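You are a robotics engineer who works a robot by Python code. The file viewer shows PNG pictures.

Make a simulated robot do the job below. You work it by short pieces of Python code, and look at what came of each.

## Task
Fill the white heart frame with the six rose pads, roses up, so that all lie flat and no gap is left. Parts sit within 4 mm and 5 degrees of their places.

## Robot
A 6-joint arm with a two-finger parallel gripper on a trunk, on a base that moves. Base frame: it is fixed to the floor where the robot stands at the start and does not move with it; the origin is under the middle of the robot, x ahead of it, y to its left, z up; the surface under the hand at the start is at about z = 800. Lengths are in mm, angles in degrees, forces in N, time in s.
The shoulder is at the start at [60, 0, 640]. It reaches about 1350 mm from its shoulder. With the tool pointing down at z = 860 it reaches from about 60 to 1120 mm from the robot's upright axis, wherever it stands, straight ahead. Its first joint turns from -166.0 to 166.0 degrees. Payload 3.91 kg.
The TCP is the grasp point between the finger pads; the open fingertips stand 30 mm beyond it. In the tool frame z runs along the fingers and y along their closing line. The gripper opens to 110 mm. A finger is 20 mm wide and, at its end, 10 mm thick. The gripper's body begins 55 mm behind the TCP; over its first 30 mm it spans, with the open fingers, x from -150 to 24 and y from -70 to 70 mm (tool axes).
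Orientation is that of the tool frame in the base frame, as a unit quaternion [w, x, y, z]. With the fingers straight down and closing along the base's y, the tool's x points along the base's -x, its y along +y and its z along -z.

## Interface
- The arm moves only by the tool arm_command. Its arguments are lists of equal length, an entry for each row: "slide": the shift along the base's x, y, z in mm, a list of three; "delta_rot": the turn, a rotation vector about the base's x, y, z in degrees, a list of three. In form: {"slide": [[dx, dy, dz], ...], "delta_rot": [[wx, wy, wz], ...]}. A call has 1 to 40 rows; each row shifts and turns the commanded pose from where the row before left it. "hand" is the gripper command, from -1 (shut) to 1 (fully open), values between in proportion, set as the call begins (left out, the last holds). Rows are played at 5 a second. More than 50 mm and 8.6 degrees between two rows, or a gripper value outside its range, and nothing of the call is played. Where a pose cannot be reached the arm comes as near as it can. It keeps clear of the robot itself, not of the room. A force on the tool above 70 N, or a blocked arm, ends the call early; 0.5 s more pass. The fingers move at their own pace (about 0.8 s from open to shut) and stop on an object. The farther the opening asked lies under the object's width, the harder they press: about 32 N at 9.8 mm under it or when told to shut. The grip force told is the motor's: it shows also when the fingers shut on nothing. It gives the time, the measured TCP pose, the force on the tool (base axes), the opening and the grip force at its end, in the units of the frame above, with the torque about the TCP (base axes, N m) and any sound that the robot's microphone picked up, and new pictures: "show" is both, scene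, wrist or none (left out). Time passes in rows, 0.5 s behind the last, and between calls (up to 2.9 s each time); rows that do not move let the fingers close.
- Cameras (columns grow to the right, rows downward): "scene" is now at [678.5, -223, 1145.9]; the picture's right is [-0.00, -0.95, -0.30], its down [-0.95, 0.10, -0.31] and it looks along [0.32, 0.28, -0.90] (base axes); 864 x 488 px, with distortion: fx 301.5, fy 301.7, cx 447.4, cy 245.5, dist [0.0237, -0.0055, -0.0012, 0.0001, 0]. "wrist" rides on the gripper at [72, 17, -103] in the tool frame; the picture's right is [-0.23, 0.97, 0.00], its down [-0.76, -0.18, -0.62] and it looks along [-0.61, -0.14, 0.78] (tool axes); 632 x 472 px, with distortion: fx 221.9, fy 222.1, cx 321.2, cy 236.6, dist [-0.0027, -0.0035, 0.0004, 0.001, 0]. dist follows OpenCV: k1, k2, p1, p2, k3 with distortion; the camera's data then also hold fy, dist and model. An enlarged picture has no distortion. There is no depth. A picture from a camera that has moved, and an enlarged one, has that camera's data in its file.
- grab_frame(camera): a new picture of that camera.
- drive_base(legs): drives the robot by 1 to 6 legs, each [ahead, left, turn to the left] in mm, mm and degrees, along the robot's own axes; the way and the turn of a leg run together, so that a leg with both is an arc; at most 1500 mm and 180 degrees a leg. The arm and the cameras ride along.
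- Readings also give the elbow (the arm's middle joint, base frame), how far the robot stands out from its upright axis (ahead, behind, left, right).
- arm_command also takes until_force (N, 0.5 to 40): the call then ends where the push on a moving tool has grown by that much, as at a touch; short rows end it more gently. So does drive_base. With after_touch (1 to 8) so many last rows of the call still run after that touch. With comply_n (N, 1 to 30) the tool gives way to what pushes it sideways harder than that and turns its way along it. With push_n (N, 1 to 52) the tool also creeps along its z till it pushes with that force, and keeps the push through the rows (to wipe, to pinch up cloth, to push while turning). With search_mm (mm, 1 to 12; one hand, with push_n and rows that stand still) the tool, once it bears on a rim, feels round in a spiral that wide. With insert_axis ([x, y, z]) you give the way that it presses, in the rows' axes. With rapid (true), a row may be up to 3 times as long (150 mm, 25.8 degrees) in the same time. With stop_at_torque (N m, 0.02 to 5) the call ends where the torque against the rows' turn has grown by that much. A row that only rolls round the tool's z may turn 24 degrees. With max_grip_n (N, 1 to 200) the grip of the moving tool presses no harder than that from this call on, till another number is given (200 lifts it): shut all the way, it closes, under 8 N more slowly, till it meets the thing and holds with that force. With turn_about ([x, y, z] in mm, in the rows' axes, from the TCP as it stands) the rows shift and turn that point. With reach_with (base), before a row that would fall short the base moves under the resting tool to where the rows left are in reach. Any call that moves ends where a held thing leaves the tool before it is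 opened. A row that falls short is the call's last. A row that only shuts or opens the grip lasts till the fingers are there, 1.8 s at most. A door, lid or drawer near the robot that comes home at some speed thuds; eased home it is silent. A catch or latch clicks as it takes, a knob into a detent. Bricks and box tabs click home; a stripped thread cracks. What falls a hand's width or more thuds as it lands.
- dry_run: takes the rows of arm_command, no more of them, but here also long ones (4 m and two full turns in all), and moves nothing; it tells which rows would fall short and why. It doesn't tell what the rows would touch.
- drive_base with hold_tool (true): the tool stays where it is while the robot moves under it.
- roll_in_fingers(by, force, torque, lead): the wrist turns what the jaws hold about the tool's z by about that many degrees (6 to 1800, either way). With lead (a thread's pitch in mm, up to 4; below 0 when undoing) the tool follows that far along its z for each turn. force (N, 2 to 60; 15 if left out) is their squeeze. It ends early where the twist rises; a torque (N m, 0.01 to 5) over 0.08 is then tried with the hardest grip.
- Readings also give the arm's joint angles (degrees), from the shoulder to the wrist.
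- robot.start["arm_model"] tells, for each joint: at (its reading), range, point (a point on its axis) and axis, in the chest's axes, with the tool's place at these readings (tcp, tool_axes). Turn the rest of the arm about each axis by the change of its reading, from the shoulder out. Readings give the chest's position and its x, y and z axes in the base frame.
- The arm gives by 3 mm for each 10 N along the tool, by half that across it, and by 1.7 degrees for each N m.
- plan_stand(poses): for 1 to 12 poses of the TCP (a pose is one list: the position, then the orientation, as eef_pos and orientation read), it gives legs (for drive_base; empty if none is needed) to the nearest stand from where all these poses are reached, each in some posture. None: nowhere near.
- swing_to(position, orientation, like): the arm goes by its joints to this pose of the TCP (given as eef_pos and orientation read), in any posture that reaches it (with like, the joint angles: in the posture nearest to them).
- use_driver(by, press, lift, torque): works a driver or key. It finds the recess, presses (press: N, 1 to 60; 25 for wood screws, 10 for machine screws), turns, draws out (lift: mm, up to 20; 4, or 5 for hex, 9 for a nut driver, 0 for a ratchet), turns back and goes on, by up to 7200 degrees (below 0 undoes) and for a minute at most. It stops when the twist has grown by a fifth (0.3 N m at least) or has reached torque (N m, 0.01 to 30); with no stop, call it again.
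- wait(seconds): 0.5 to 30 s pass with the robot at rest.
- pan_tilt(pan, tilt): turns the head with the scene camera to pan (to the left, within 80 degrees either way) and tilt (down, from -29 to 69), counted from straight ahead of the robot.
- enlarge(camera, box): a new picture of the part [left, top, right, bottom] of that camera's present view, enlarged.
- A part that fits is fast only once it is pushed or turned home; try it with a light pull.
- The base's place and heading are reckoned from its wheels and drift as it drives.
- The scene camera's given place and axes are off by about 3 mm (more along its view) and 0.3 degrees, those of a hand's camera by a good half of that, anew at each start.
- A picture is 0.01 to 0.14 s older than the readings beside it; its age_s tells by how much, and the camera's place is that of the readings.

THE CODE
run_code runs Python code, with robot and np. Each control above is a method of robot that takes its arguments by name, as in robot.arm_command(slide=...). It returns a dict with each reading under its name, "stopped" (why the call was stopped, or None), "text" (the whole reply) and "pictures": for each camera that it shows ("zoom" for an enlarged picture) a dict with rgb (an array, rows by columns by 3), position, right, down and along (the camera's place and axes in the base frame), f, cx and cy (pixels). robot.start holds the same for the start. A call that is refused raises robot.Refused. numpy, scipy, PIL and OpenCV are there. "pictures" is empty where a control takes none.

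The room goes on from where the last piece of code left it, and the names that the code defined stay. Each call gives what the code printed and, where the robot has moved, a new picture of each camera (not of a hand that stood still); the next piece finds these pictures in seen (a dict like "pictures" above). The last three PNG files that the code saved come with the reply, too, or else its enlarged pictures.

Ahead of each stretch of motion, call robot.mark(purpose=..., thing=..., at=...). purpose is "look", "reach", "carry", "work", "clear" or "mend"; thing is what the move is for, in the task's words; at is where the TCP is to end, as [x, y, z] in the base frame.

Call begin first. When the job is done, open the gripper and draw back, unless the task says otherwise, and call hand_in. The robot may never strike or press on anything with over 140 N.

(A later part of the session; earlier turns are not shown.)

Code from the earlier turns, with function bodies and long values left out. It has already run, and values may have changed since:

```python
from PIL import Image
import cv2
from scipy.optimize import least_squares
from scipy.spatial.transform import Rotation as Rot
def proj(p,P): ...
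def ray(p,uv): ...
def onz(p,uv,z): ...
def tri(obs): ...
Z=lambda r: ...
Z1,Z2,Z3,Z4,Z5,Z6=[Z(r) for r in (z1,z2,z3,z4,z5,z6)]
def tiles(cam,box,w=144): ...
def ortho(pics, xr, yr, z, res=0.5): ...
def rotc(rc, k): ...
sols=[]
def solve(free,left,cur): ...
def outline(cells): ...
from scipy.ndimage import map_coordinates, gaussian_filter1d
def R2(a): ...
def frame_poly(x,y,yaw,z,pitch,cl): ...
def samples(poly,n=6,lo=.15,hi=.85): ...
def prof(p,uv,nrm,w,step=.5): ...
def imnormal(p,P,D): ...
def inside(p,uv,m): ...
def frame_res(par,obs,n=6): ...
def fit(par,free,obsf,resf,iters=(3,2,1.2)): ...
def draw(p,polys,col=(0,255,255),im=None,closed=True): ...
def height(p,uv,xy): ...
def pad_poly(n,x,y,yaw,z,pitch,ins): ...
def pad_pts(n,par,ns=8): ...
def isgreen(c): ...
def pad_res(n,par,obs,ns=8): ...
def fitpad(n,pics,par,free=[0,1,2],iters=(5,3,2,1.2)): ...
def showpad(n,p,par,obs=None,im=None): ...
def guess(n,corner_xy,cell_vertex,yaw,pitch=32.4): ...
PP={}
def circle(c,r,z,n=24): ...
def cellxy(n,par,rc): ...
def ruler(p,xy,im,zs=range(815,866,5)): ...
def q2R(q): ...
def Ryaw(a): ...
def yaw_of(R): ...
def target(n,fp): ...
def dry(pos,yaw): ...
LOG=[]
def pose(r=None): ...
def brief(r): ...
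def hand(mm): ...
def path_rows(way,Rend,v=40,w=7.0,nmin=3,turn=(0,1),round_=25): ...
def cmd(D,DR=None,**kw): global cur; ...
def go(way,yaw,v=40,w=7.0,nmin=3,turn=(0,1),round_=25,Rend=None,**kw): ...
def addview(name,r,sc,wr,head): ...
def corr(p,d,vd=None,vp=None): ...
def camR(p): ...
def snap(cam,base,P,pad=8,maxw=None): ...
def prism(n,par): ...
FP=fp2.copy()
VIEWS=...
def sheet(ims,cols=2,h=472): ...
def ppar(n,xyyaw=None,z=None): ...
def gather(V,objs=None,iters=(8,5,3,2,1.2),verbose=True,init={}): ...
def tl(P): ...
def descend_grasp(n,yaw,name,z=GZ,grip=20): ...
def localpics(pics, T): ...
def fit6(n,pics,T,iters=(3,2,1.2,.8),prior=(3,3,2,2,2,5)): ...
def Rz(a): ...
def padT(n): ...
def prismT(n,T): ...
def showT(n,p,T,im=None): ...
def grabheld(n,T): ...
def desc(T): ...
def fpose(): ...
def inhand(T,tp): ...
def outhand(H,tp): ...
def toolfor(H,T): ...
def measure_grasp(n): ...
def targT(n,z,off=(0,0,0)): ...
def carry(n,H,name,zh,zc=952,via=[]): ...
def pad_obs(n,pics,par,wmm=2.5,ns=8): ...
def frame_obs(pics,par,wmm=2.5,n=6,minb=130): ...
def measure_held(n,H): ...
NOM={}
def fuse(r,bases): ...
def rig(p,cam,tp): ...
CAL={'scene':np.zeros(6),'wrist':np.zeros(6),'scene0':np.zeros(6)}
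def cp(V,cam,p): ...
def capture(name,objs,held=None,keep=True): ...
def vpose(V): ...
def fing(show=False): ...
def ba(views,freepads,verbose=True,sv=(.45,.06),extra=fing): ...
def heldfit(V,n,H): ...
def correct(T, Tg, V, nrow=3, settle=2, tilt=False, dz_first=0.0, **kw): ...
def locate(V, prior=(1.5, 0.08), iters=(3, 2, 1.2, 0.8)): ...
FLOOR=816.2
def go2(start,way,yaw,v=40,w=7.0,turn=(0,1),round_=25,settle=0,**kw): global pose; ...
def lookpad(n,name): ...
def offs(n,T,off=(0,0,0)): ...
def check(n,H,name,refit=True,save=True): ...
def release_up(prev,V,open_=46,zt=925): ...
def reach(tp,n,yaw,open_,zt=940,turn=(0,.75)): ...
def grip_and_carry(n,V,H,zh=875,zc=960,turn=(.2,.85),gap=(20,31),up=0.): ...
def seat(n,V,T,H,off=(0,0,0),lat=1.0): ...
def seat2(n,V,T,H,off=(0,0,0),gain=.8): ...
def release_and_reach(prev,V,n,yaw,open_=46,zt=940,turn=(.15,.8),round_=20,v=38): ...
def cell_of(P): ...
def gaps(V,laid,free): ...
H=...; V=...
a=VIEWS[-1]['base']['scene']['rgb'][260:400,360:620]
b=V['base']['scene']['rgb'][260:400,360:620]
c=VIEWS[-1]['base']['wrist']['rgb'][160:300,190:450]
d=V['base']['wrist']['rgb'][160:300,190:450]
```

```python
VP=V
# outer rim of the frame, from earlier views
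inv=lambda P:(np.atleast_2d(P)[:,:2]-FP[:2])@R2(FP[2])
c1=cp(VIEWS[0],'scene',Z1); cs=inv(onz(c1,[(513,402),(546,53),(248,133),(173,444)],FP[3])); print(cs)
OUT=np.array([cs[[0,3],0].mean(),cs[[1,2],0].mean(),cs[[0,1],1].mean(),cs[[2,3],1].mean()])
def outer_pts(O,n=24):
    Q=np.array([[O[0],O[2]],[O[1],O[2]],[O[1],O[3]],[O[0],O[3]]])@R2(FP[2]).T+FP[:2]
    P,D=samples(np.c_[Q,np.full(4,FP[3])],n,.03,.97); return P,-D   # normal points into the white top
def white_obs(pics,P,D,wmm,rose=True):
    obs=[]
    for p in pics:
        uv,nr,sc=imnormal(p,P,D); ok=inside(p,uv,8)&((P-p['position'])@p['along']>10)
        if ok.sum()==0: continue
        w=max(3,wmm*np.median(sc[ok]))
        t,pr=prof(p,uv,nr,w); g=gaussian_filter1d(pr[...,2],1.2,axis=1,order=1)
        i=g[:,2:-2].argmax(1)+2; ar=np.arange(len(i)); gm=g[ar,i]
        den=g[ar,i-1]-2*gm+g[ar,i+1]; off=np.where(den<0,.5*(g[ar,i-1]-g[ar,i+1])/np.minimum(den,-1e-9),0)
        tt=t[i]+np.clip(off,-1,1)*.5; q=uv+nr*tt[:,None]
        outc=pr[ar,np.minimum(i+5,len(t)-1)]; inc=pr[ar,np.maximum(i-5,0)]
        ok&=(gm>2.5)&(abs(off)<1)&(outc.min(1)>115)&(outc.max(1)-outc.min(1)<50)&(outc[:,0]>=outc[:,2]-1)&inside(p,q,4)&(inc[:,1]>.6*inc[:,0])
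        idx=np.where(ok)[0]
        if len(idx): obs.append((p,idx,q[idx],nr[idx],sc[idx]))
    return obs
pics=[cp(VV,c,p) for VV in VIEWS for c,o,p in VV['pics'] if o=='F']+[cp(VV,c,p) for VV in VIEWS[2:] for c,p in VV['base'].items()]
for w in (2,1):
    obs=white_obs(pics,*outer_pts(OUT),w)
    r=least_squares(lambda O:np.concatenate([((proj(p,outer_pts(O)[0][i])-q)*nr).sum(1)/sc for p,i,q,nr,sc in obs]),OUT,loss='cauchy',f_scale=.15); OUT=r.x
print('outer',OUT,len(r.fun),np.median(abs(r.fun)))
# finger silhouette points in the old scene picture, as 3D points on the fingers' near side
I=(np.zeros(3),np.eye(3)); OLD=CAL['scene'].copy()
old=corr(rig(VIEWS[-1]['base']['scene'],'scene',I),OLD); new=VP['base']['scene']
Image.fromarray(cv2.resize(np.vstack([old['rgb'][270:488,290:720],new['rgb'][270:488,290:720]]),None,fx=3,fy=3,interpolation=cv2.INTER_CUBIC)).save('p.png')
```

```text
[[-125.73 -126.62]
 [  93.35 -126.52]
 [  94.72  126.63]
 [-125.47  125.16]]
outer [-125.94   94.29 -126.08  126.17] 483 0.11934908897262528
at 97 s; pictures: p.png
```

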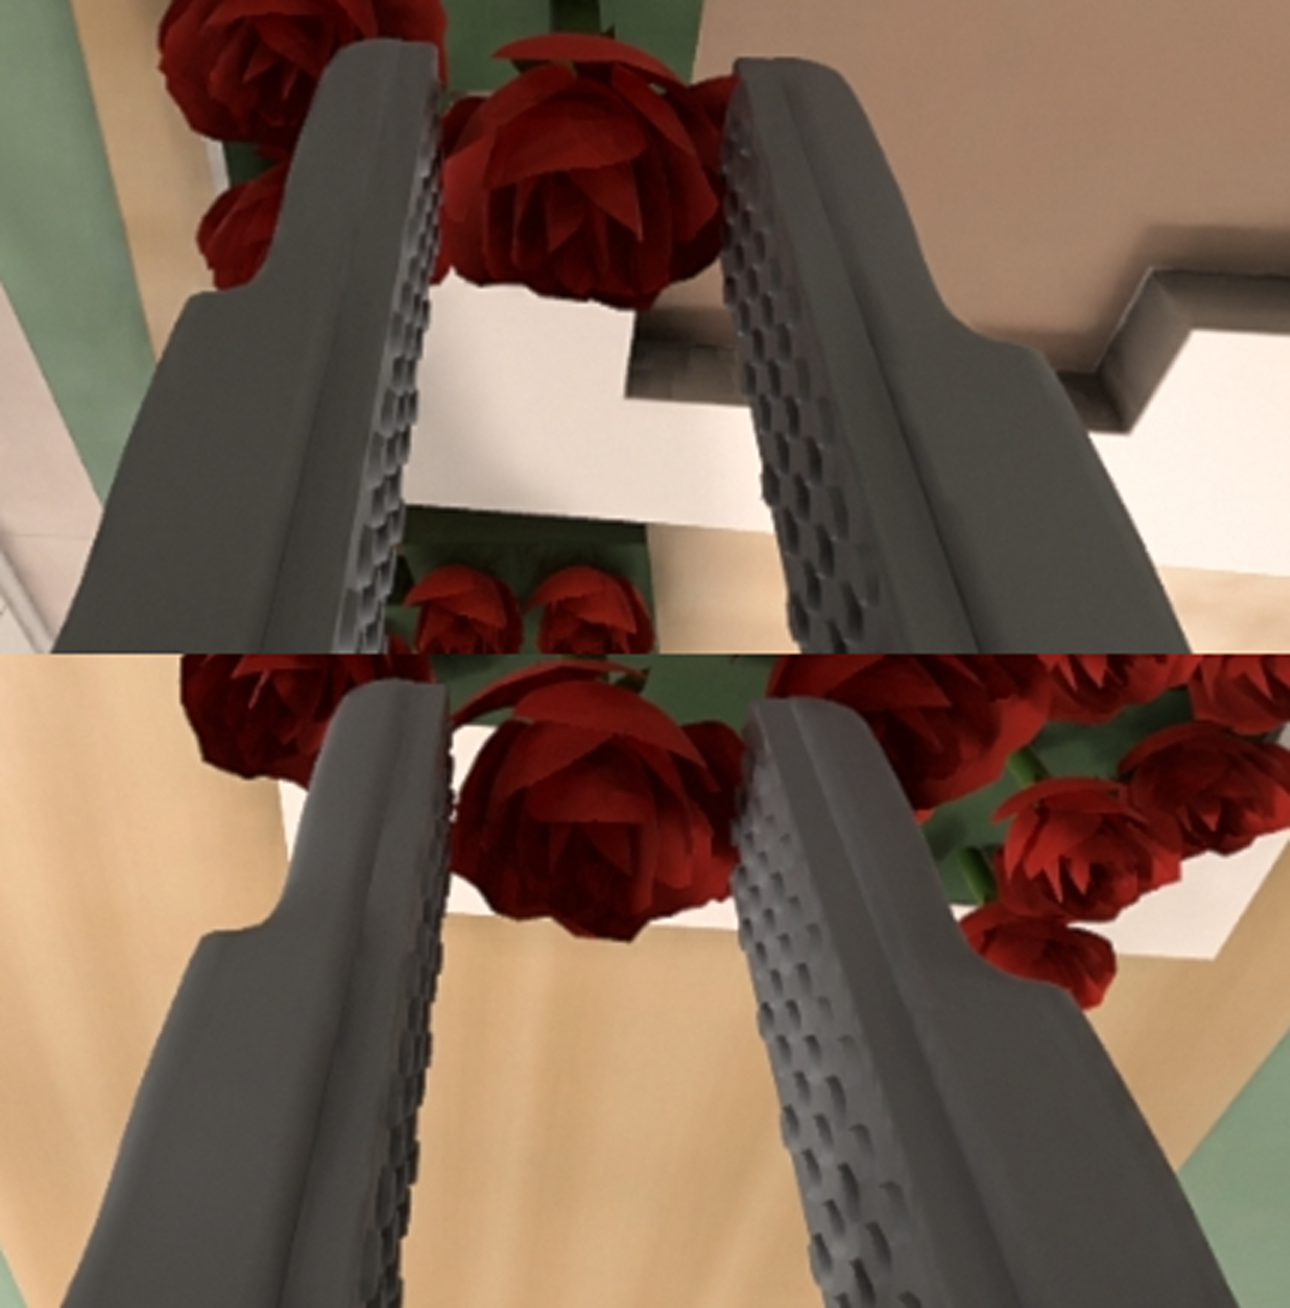

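```python
fo=np.array([(436,46),(736,60),(192,295),(1036,350)])/3+[290,270]-1/3
fn=np.array([(447,32),(751,46),(203,282),(1063,335)])/3+[290,270]-1/3
d=ray(old,fo); F3=old['position']+d*((-9.7-old['position'][0])/d[:,0])[:,None]; F3[:,1]-=np.sign(F3[:,1])*.2; print(F3)
def more(V):
    V['ext']=[]
    for cam,boxes in (('scene',[[300,0,600,170],[300,150,600,320],[330,300,630,470],[560,230,860,400],[560,0,864,170]]),('wrist',[[70,20,220,132],[190,0,340,112],[280,0,430,112],[280,90,430,202],[90,110,240,222],[160,180,310,292],[290,170,440,282]])):
        for b in boxes: V['ext'].append((cam,Z(robot.enlarge(camera=cam,box=b))))
more(VP)
def joint(V,n,H,fitcal=True,cams=('scene','wrist'),iters=(3,2,1.2,.8,.6),refit=True):
    raw=[(c,p) for c,o,p in V['pics'] if o=='F' and c in cams]+[(c,p) for c,p in V['ext'] if c in cams]
    Pi,Di=samples(frame_poly(*FP),6); Po,Do=outer_pts(OUT); Pf=np.r_[Pi,Po]; Df=np.r_[Di,Do]
    g=ppar(n,[0,0,0],0.); Pp=pad_pts(n,g,8)[0]
    mkH=lambda h:(H[0]+h[:3],Rot.from_rotvec(h[3:],degrees=True).as_matrix()@H[1])
    x=np.r_[V['d'],CAL['scene'],np.zeros(6)]; x0=x.copy()
    def setx(x): V['d']=x[:6].copy(); CAL['scene']=x[6:12].copy(); return outhand(mkH(x[12:]),vpose(V))
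    for w in iters:
        T=setx(x); pics=[]; hp=[]
        for c,p in raw: q=cp(V,c,p); q['raw']=(c,p); pics.append(q)
        for c,p in V['held']:
            if c in cams: q=cp(V,c,p); q['raw']=(c,p); hp.append(q)
        fobs=white_obs(pics,Pf,Df,w); pobs=pad_obs(n,localpics(hp,T),g,w) if refit else []
        def f(x,detail=False):
            T=setx(x); Pw=Pp@T[1].T+T[0]
            r1=[((proj(cp(V,*p['raw']),Pf[i])-q)*nr).sum(1)/sc for p,i,q,nr,sc in fobs]
            r2=[((proj(cp(V,*p['raw']),Pw[i])-q)*nr).sum(1)/sc for p,i,q,nr,sc in pobs]
            r3=(proj(corr(rig(new,'scene',I),CAL['scene']),F3)-fn).ravel()
            if detail:
                for c in cams:
                    a=np.concatenate([np.zeros(0)]+[r for r,o in zip(r1,fobs) if o[0]['raw'][0]==c]); b=np.concatenate([np.zeros(0)]+[r for r,o in zip(r2,pobs) if o[0]['raw'][0]==c])
                    print(c,'frame',len(a),'%.2f'%np.median(abs(a)),'pad',len(b),'%.2f'%(np.median(abs(b)) if len(b) else 0))
                print('finger px',r3)
            r=np.concatenate(r1+r2)/.15
            return np.r_[np.sign(r)*np.sqrt(2*np.log1p(r*r/2)),r3/.4,x[:6]/np.repeat((1.,.08),3),(x[6:12]-x0[6:12])/(np.repeat((3,2),3) if fitcal else .001),x[12:]/(np.array([2,1,2,1,1,1.5]) if refit else .001)]
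        r=least_squares(f,x); x=r.x
    f(x,True); sd=np.sqrt(np.diag(np.linalg.inv(r.jac.T@r.jac))); T=setx(x); Hn=mkH(x[12:])
    print('d',x[:6],sd[:6]); print('cal change',x[6:12]-OLD,sd[6:12]); print('in hand',Hn[0],x[12:],sd[12:]); print(desc(T))
    dd,a=offs(n,T); print('off target',dd,'yaw %.2f'%a,'bottom z %.1f'%T[0][2])
    return T,Hn
# start from the fingers alone
r=least_squares(lambda c:np.r_[(proj(corr(rig(new,'scene',I),c),F3)-fn).ravel()/.4,(c-OLD)/np.repeat((2,1),3)],OLD); CAL['scene']=r.x; print(r.x-OLD)
HP0=(np.array([-.5,0,67.0]),Ryaw(.15).T@np.eye(3))
VP['d']=np.zeros(6)
print('wrist only'); Tw,Hw=joint(VP,'P',HP0,fitcal=False,cams=('wrist',))
print('both'); T,H=joint(VP,'P',HP0)
Image.fromarray(sheet([draw(q,[frame_poly(*FP)],(255,0,255),showT('P',q,T)) for q in [cp(VP,c,p) for c,p in VP['held']]],1,700)).save('p.png')
```

```text
[[ -9.7   14.14  30.49]
 [ -9.7  -13.72  30.35]
 [ -9.7   27.9    1.52]
 [ -9.7  -27.55   1.45]]
[-0.59  1.54  1.38 -0.04  0.26 -0.22]
wrist only
wrist frame 240 0.05 pad 9 0.01
finger px [ 0.38  0.14 -0.52 -0.27 -0.01 -0.05  0.1   0.15]
d [0.49 0.25 0.21 0.04 0.15 0.04] [0.05 0.04 0.05 0.02 0.02 0.01]
cal change [-0.59  1.54  1.38 -0.04  0.26 -0.22] [0. 0. 0. 0. 0. 0.]
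in hand [-0.6   0.52 66.56] [-0.1   0.52 -0.44 -0.08 -0.01  0.53] [0.61 0.37 1.78 0.94 0.98 0.35]
pos [798.84 183.4  877.5 ] yaw 92.59 tilt [-0.14  0.08]
off target [ 0.73 -0.44] yaw -0.54 bottom z 877.5
both
scene frame 116 0.05 pad 18 0.02
wrist frame 240 0.05 pad 9 0.01
finger px [ 0.72  0.41 -0.68  0.18  1.25  0.08 -0.79  0.31]
d [0.49 0.33 0.24 0.01 0.15 0.03] [0.05 0.04 0.05 0.02 0.02 0.01]
cal change [-1.13  1.21  1.08  0.1  -0.03 -0.07] [0.05 0.06 0.05 0.02 0.02 0.02]
in hand [-0.59  0.49 66.64] [-0.09  0.49 -0.36 -0.17  0.47  0.46] [0.09 0.07 0.17 0.3  0.8  0.1 ]
pos [798.86 183.43 877.46] yaw 92.65 tilt [-0.65  0.14]
off target [ 0.76 -0.41] yaw -0.48 bottom z 877.5
at 97 s; pictures: p.png
```

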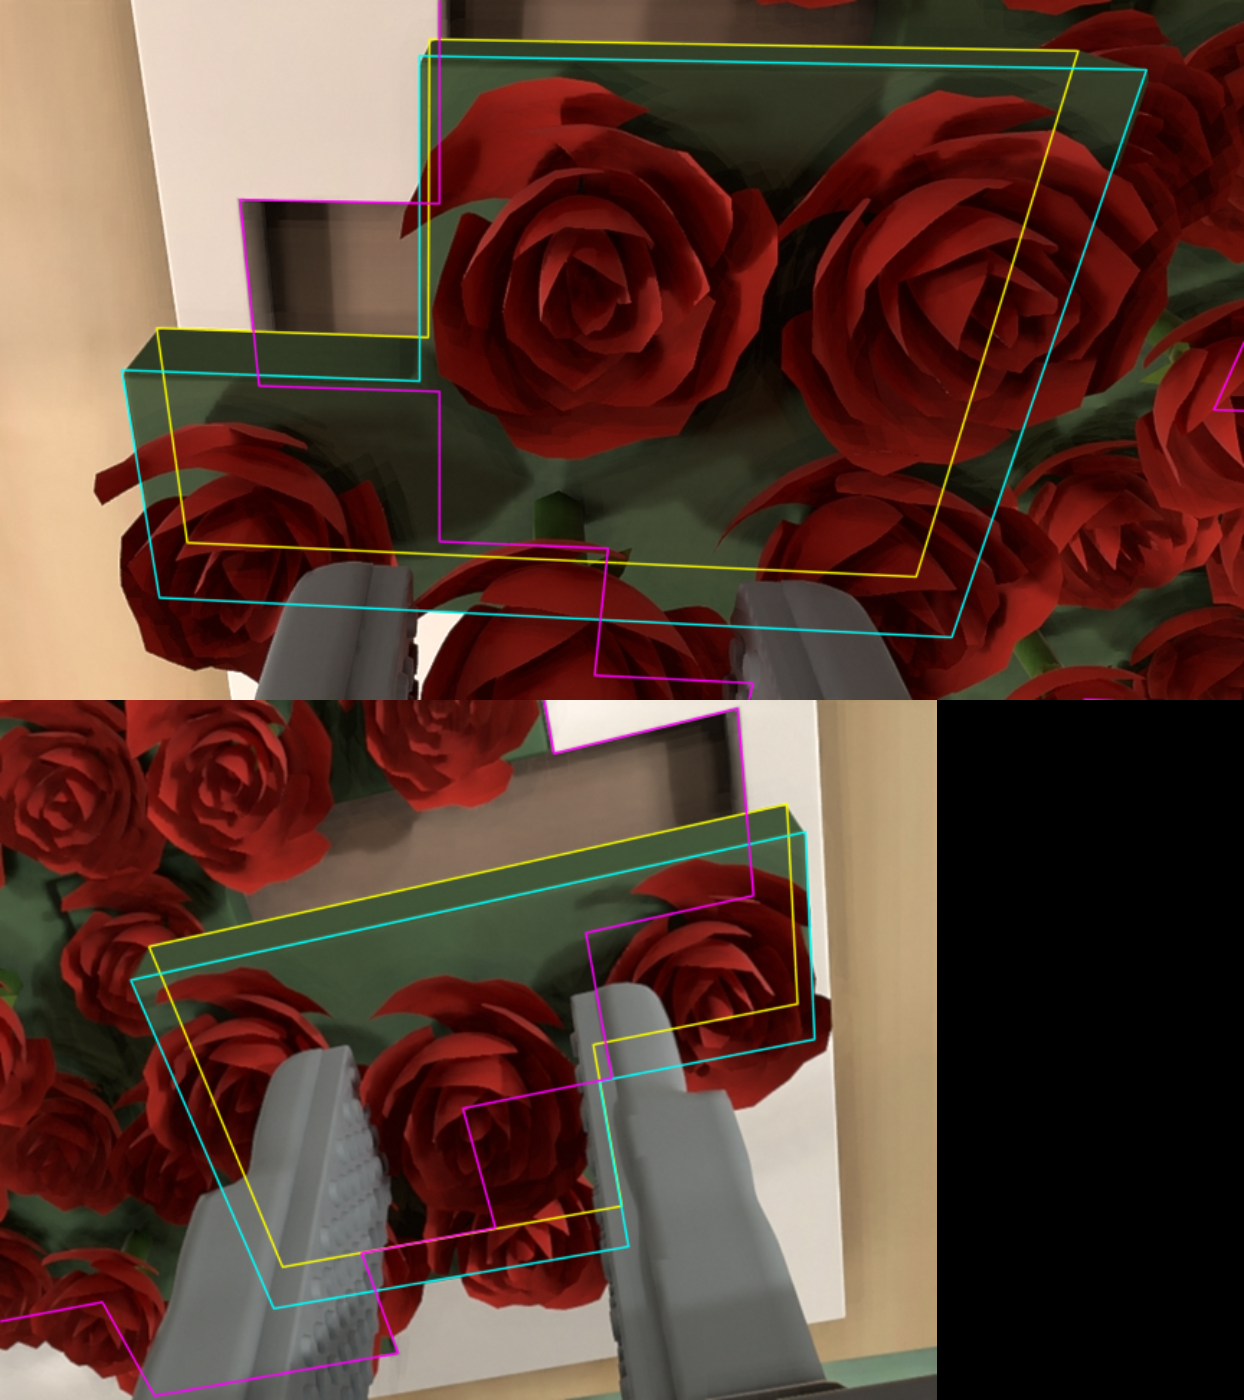

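```python
def check2(n,H,name):
    V=capture(name,['F'],held=(n,H),keep=False); more(V); T,H2=joint(V,n,H,fitcal=False,refit=False,iters=(3,1.5,.8))
    Image.fromarray(sheet([draw(q,[frame_poly(*FP)],(255,0,255),showT(n,q,T)) for q in [cp(V,c,p) for c,p in V['held']]],2,472)).save('p.png')
    return V,T,H
r=correct(T,targT('P',831,(0,0,0)),VP,nrow=7,settle=2,until_force=3)
V,T,H=check2('P',H,'P2')
```

```text
move [ -0.75   0.41 -46.46] [0.   0.   0.48]
t 99.6 pos [798.7 183.3 898.5] yaw 93.73 tilt [-0.32 -0.17] F [-0.3, -0.7, -0.9] T [-0.01, 0.02, 0.0] gap 26.2 grip 19.1 stop None
scene frame 77 0.13 pad 0 0.00
wrist frame 186 0.03 pad 0 0.00
finger px [ 0.72  0.41 -0.68  0.19  1.25  0.08 -0.79  0.31]
d [ 0.1   0.6  -0.26  0.06  0.13  0.02] [0.03 0.03 0.04 0.02 0.02 0.01]
cal change [-1.13  1.21  1.08  0.1  -0.03 -0.07] [0. 0. 0. 0. 0. 0.]
in hand [-0.59  0.49 66.64] [0. 0. 0. 0. 0. 0.] [0. 0. 0. 0. 0. 0.]
pos [797.83 184.13 831.57] yaw 93.12 tilt [-0.71  0.17]
off target [-0.28  0.3 ] yaw -0.01 bottom z 831.6
at 100 s; pictures: scene, wrist, p.png
```

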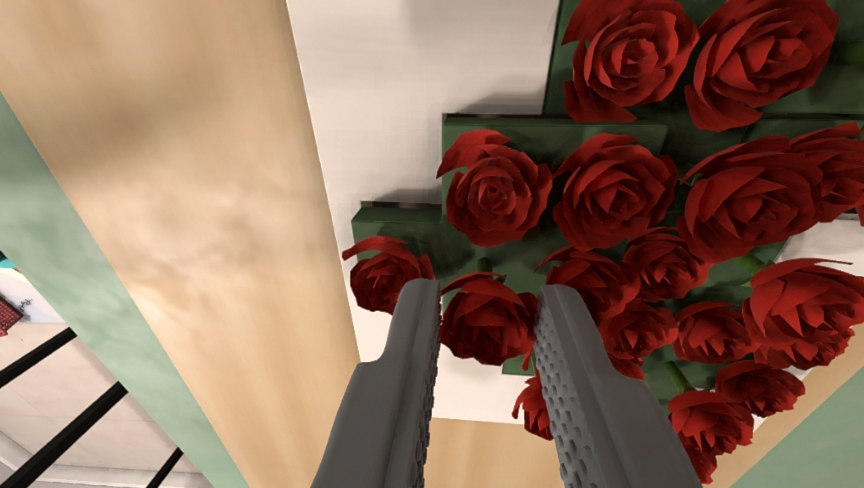

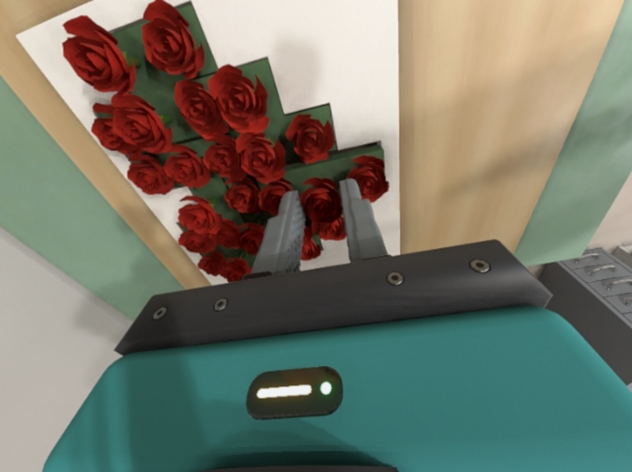

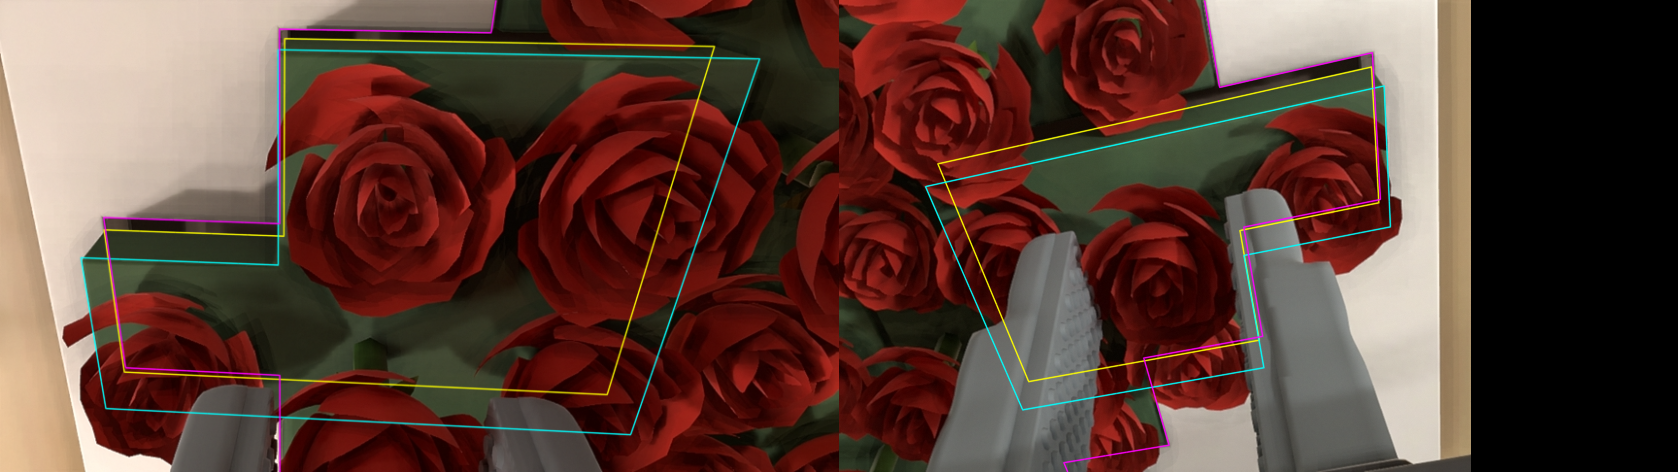

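```python
dz=FLOOR-2.5-T[0][2]
r=cmd([[.1,-.1,-2],[0,0,-3],[0,0,(dz+5)*.35],[0,0,(dz+5)*.4],[0,0,(dz+5)*.25]],until_force=3)
V,T,H=check2('P',H,'P3')
```

```text
t 101.4 pos [799.  183.2 882. ] yaw 93.73 tilt [-0.23 -0.25] F [0.7, -0.8, 0.5] T [-0.03, -0.04, -0.01] gap 26.2 grip 18.7 stop stopped in row 5: the force on the tool changed by as much as was asked; the commanded pose now lies on the row's line, as far along as the tool got
scene frame 88 0.09 pad 0 0.00
wrist frame 184 0.04 pad 0 0.00
finger px [ 0.72  0.41 -0.68  0.19  1.25  0.08 -0.79  0.31]
d [-0.02  0.24  0.22  0.07  0.11  0.04] [0.03 0.03 0.03 0.02 0.02 0.01]
cal change [-1.13  1.21  1.08  0.1  -0.03 -0.07] [0. 0. 0. 0. 0. 0.]
in hand [-0.59  0.49 66.64] [0. 0. 0. 0. 0. 0.] [0. 0. 0. 0. 0. 0.]
pos [797.68 183.53 816.26] yaw 93.16 tilt [-0.66  0.11]
off target [-0.43 -0.3 ] yaw 0.03 bottom z 816.3
at 101 s; pictures: scene, wrist, p.png
```

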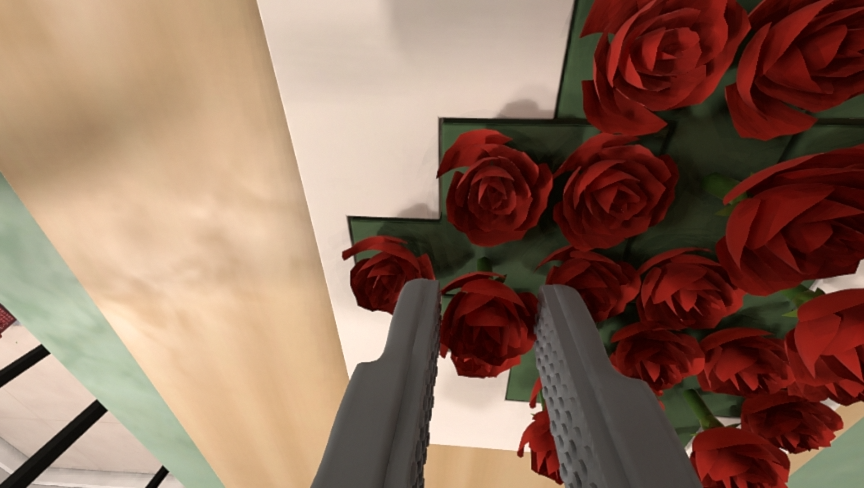

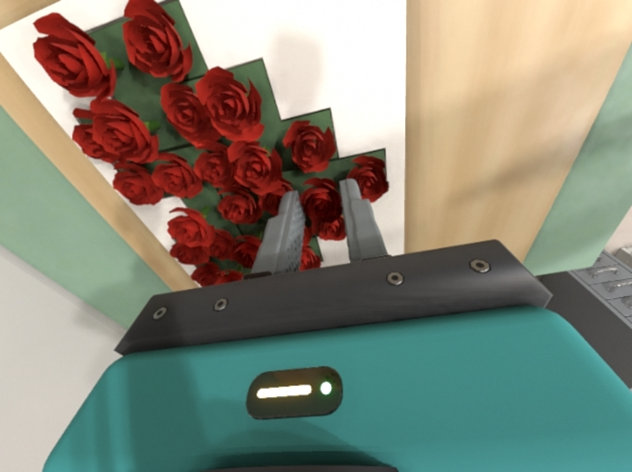

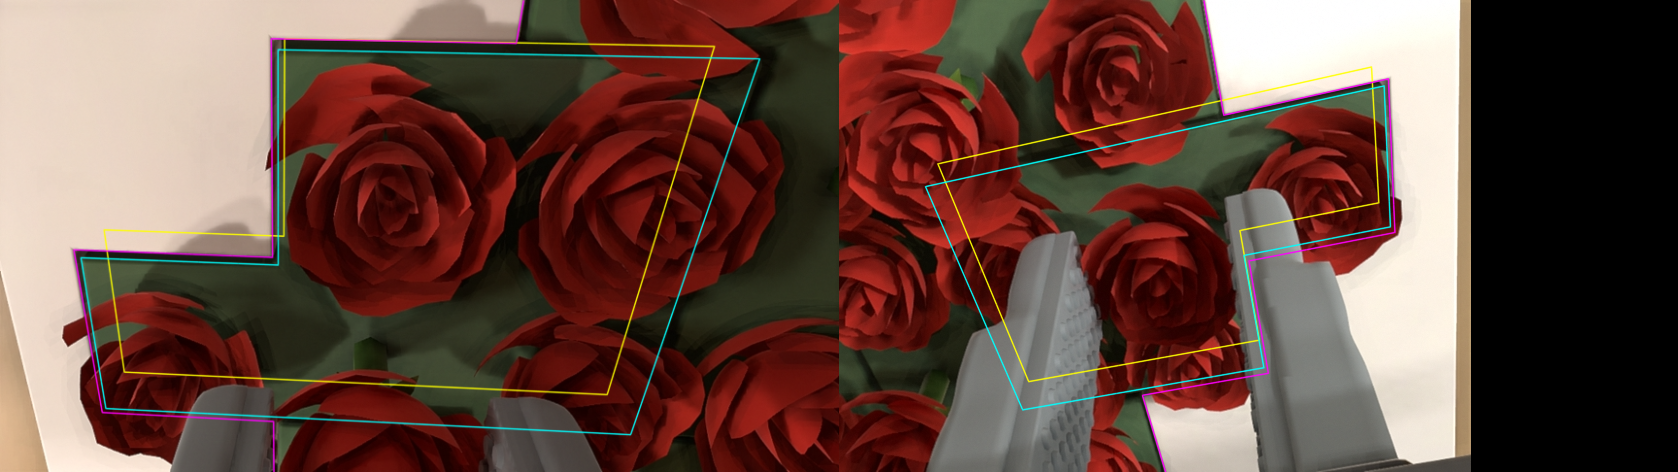

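```python
tp=release_up('P',V,open_=46,zt=925)
robot.mark(purpose='clear',thing='heart frame with the rose pads',at=[790.,180.,1030.])
r=go2(tp,[[790,180,1030]],yaw_of(tp[1]),v=36,settle=2,hand=1)
V=capture('final',['F'],keep=False); locate(V)
ims=[]
for cam in ('scene','wrist'):
    b=cp(V,cam,V['base'][cam]); uv=proj(b,frame_poly(*FP)); lo=np.maximum(uv.min(0)-25,0); hi=np.minimum(uv.max(0)+25,b['rgb'].shape[1::-1])
    z=cp(V,cam,Z(robot.enlarge(camera=cam,box=[int(lo[0]),int(lo[1]),int(hi[0]),int(hi[1])]))); ims.append(z['rgb'])
Image.fromarray(sheet(ims,1,760)).save('p.png')
```

```text
t 103.0 pos [799.  183.8 924.2] yaw 93.73 tilt [-0.32 -0.17] F [0.0, -0.1, -0.2] T [-0.01, -0.03, 0.02] gap 45.5 grip 0.1 stop None
t 104.6 pos [ 789.8  180.3 1029. ] yaw 93.73 tilt [0.08 0.08] F [-1.0, 0.1, -0.2] T [-0.01, 0.02, 0.0] gap 109.9 grip 0.1 stop None
locate n 69 med 0.07 d [ 0.95  0.92 -0.22 -0.09  0.07 -0.  ] sd [0.22 0.2  0.14 0.05 0.06 0.03]
at 105 s; pictures: scene, wrist, p.png
```

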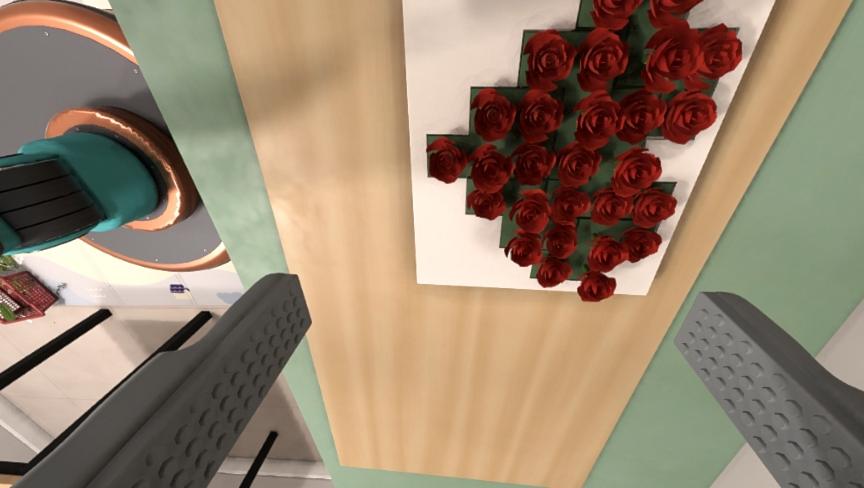

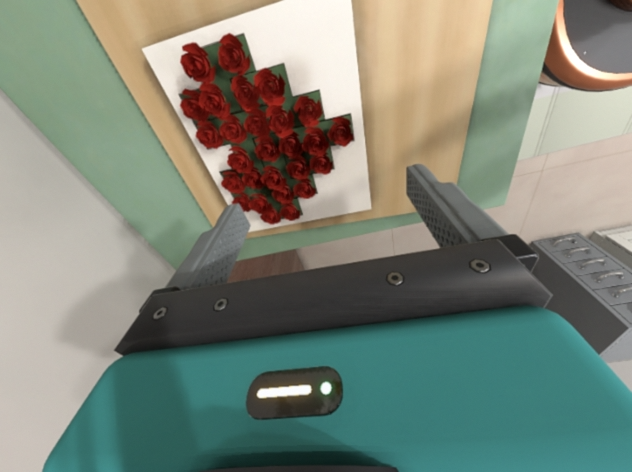

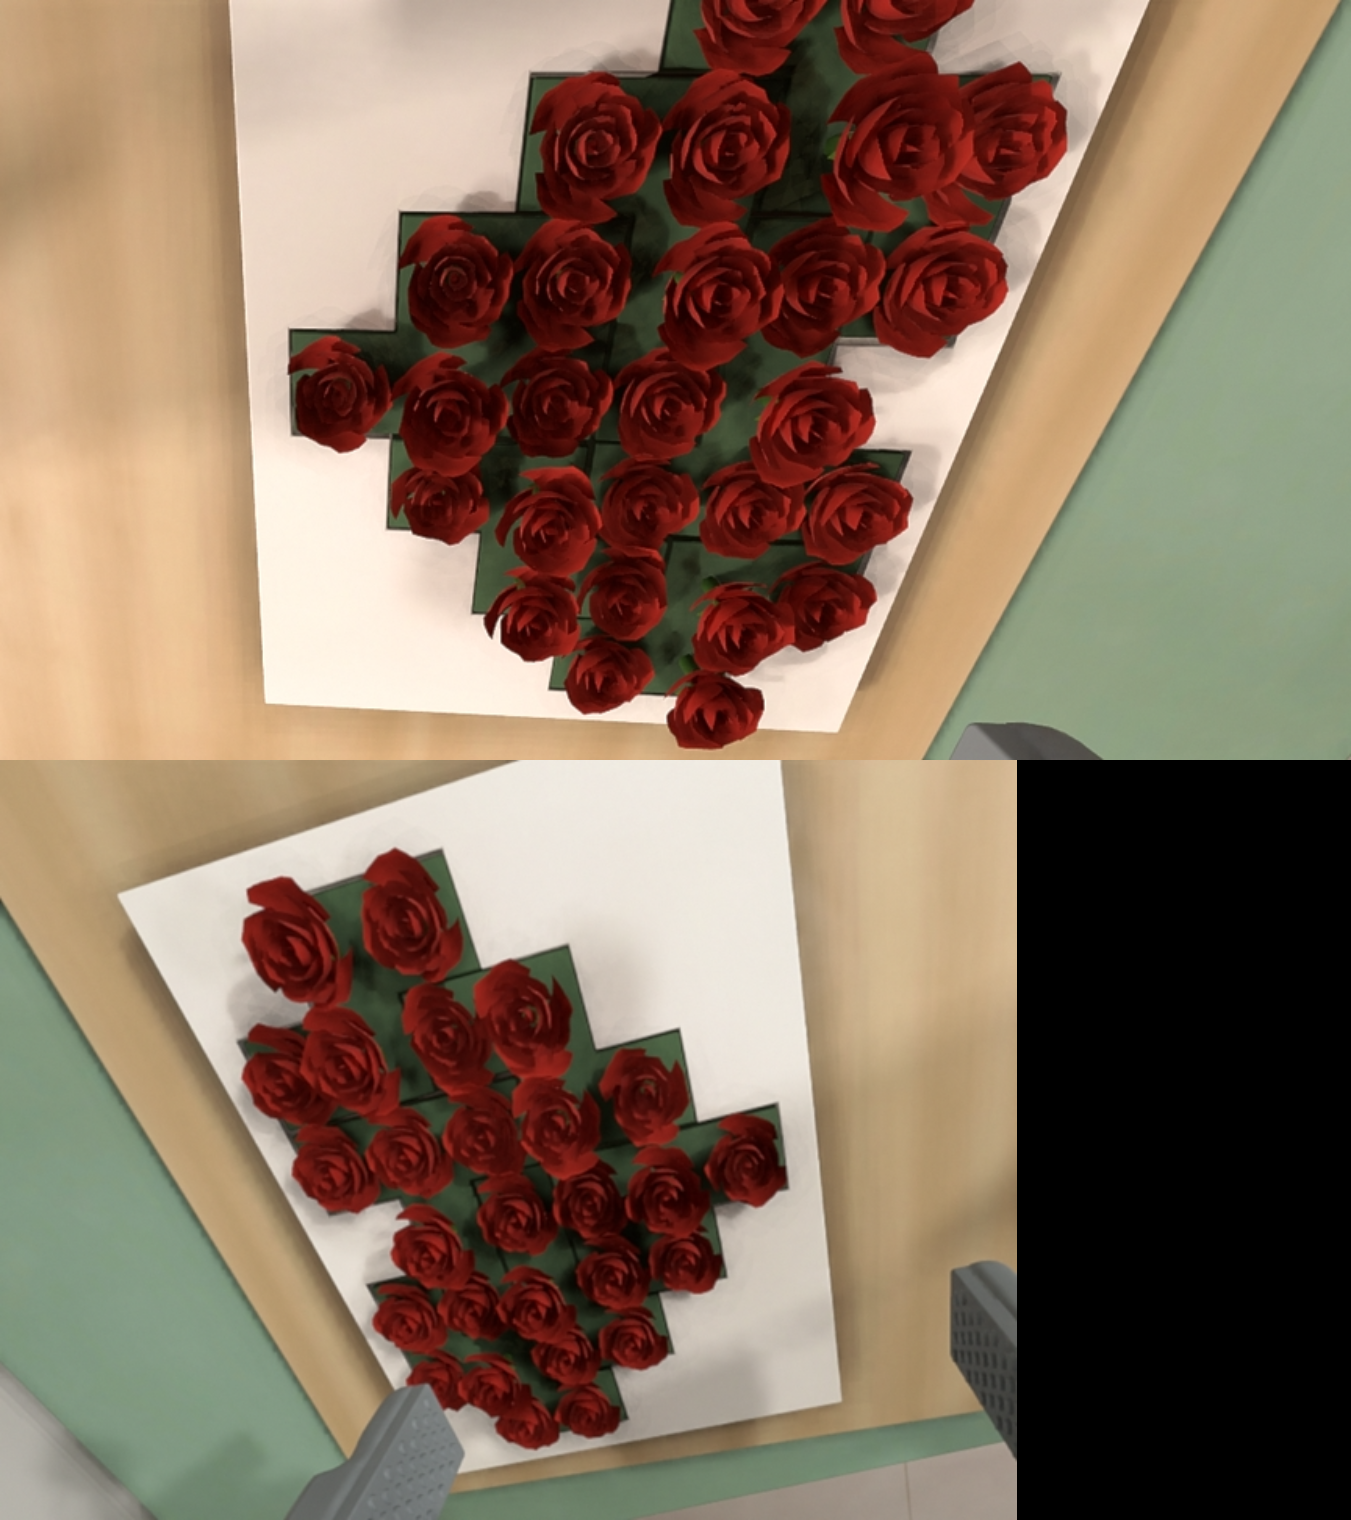

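Request:
hand_in()

```text
Handed in.
```

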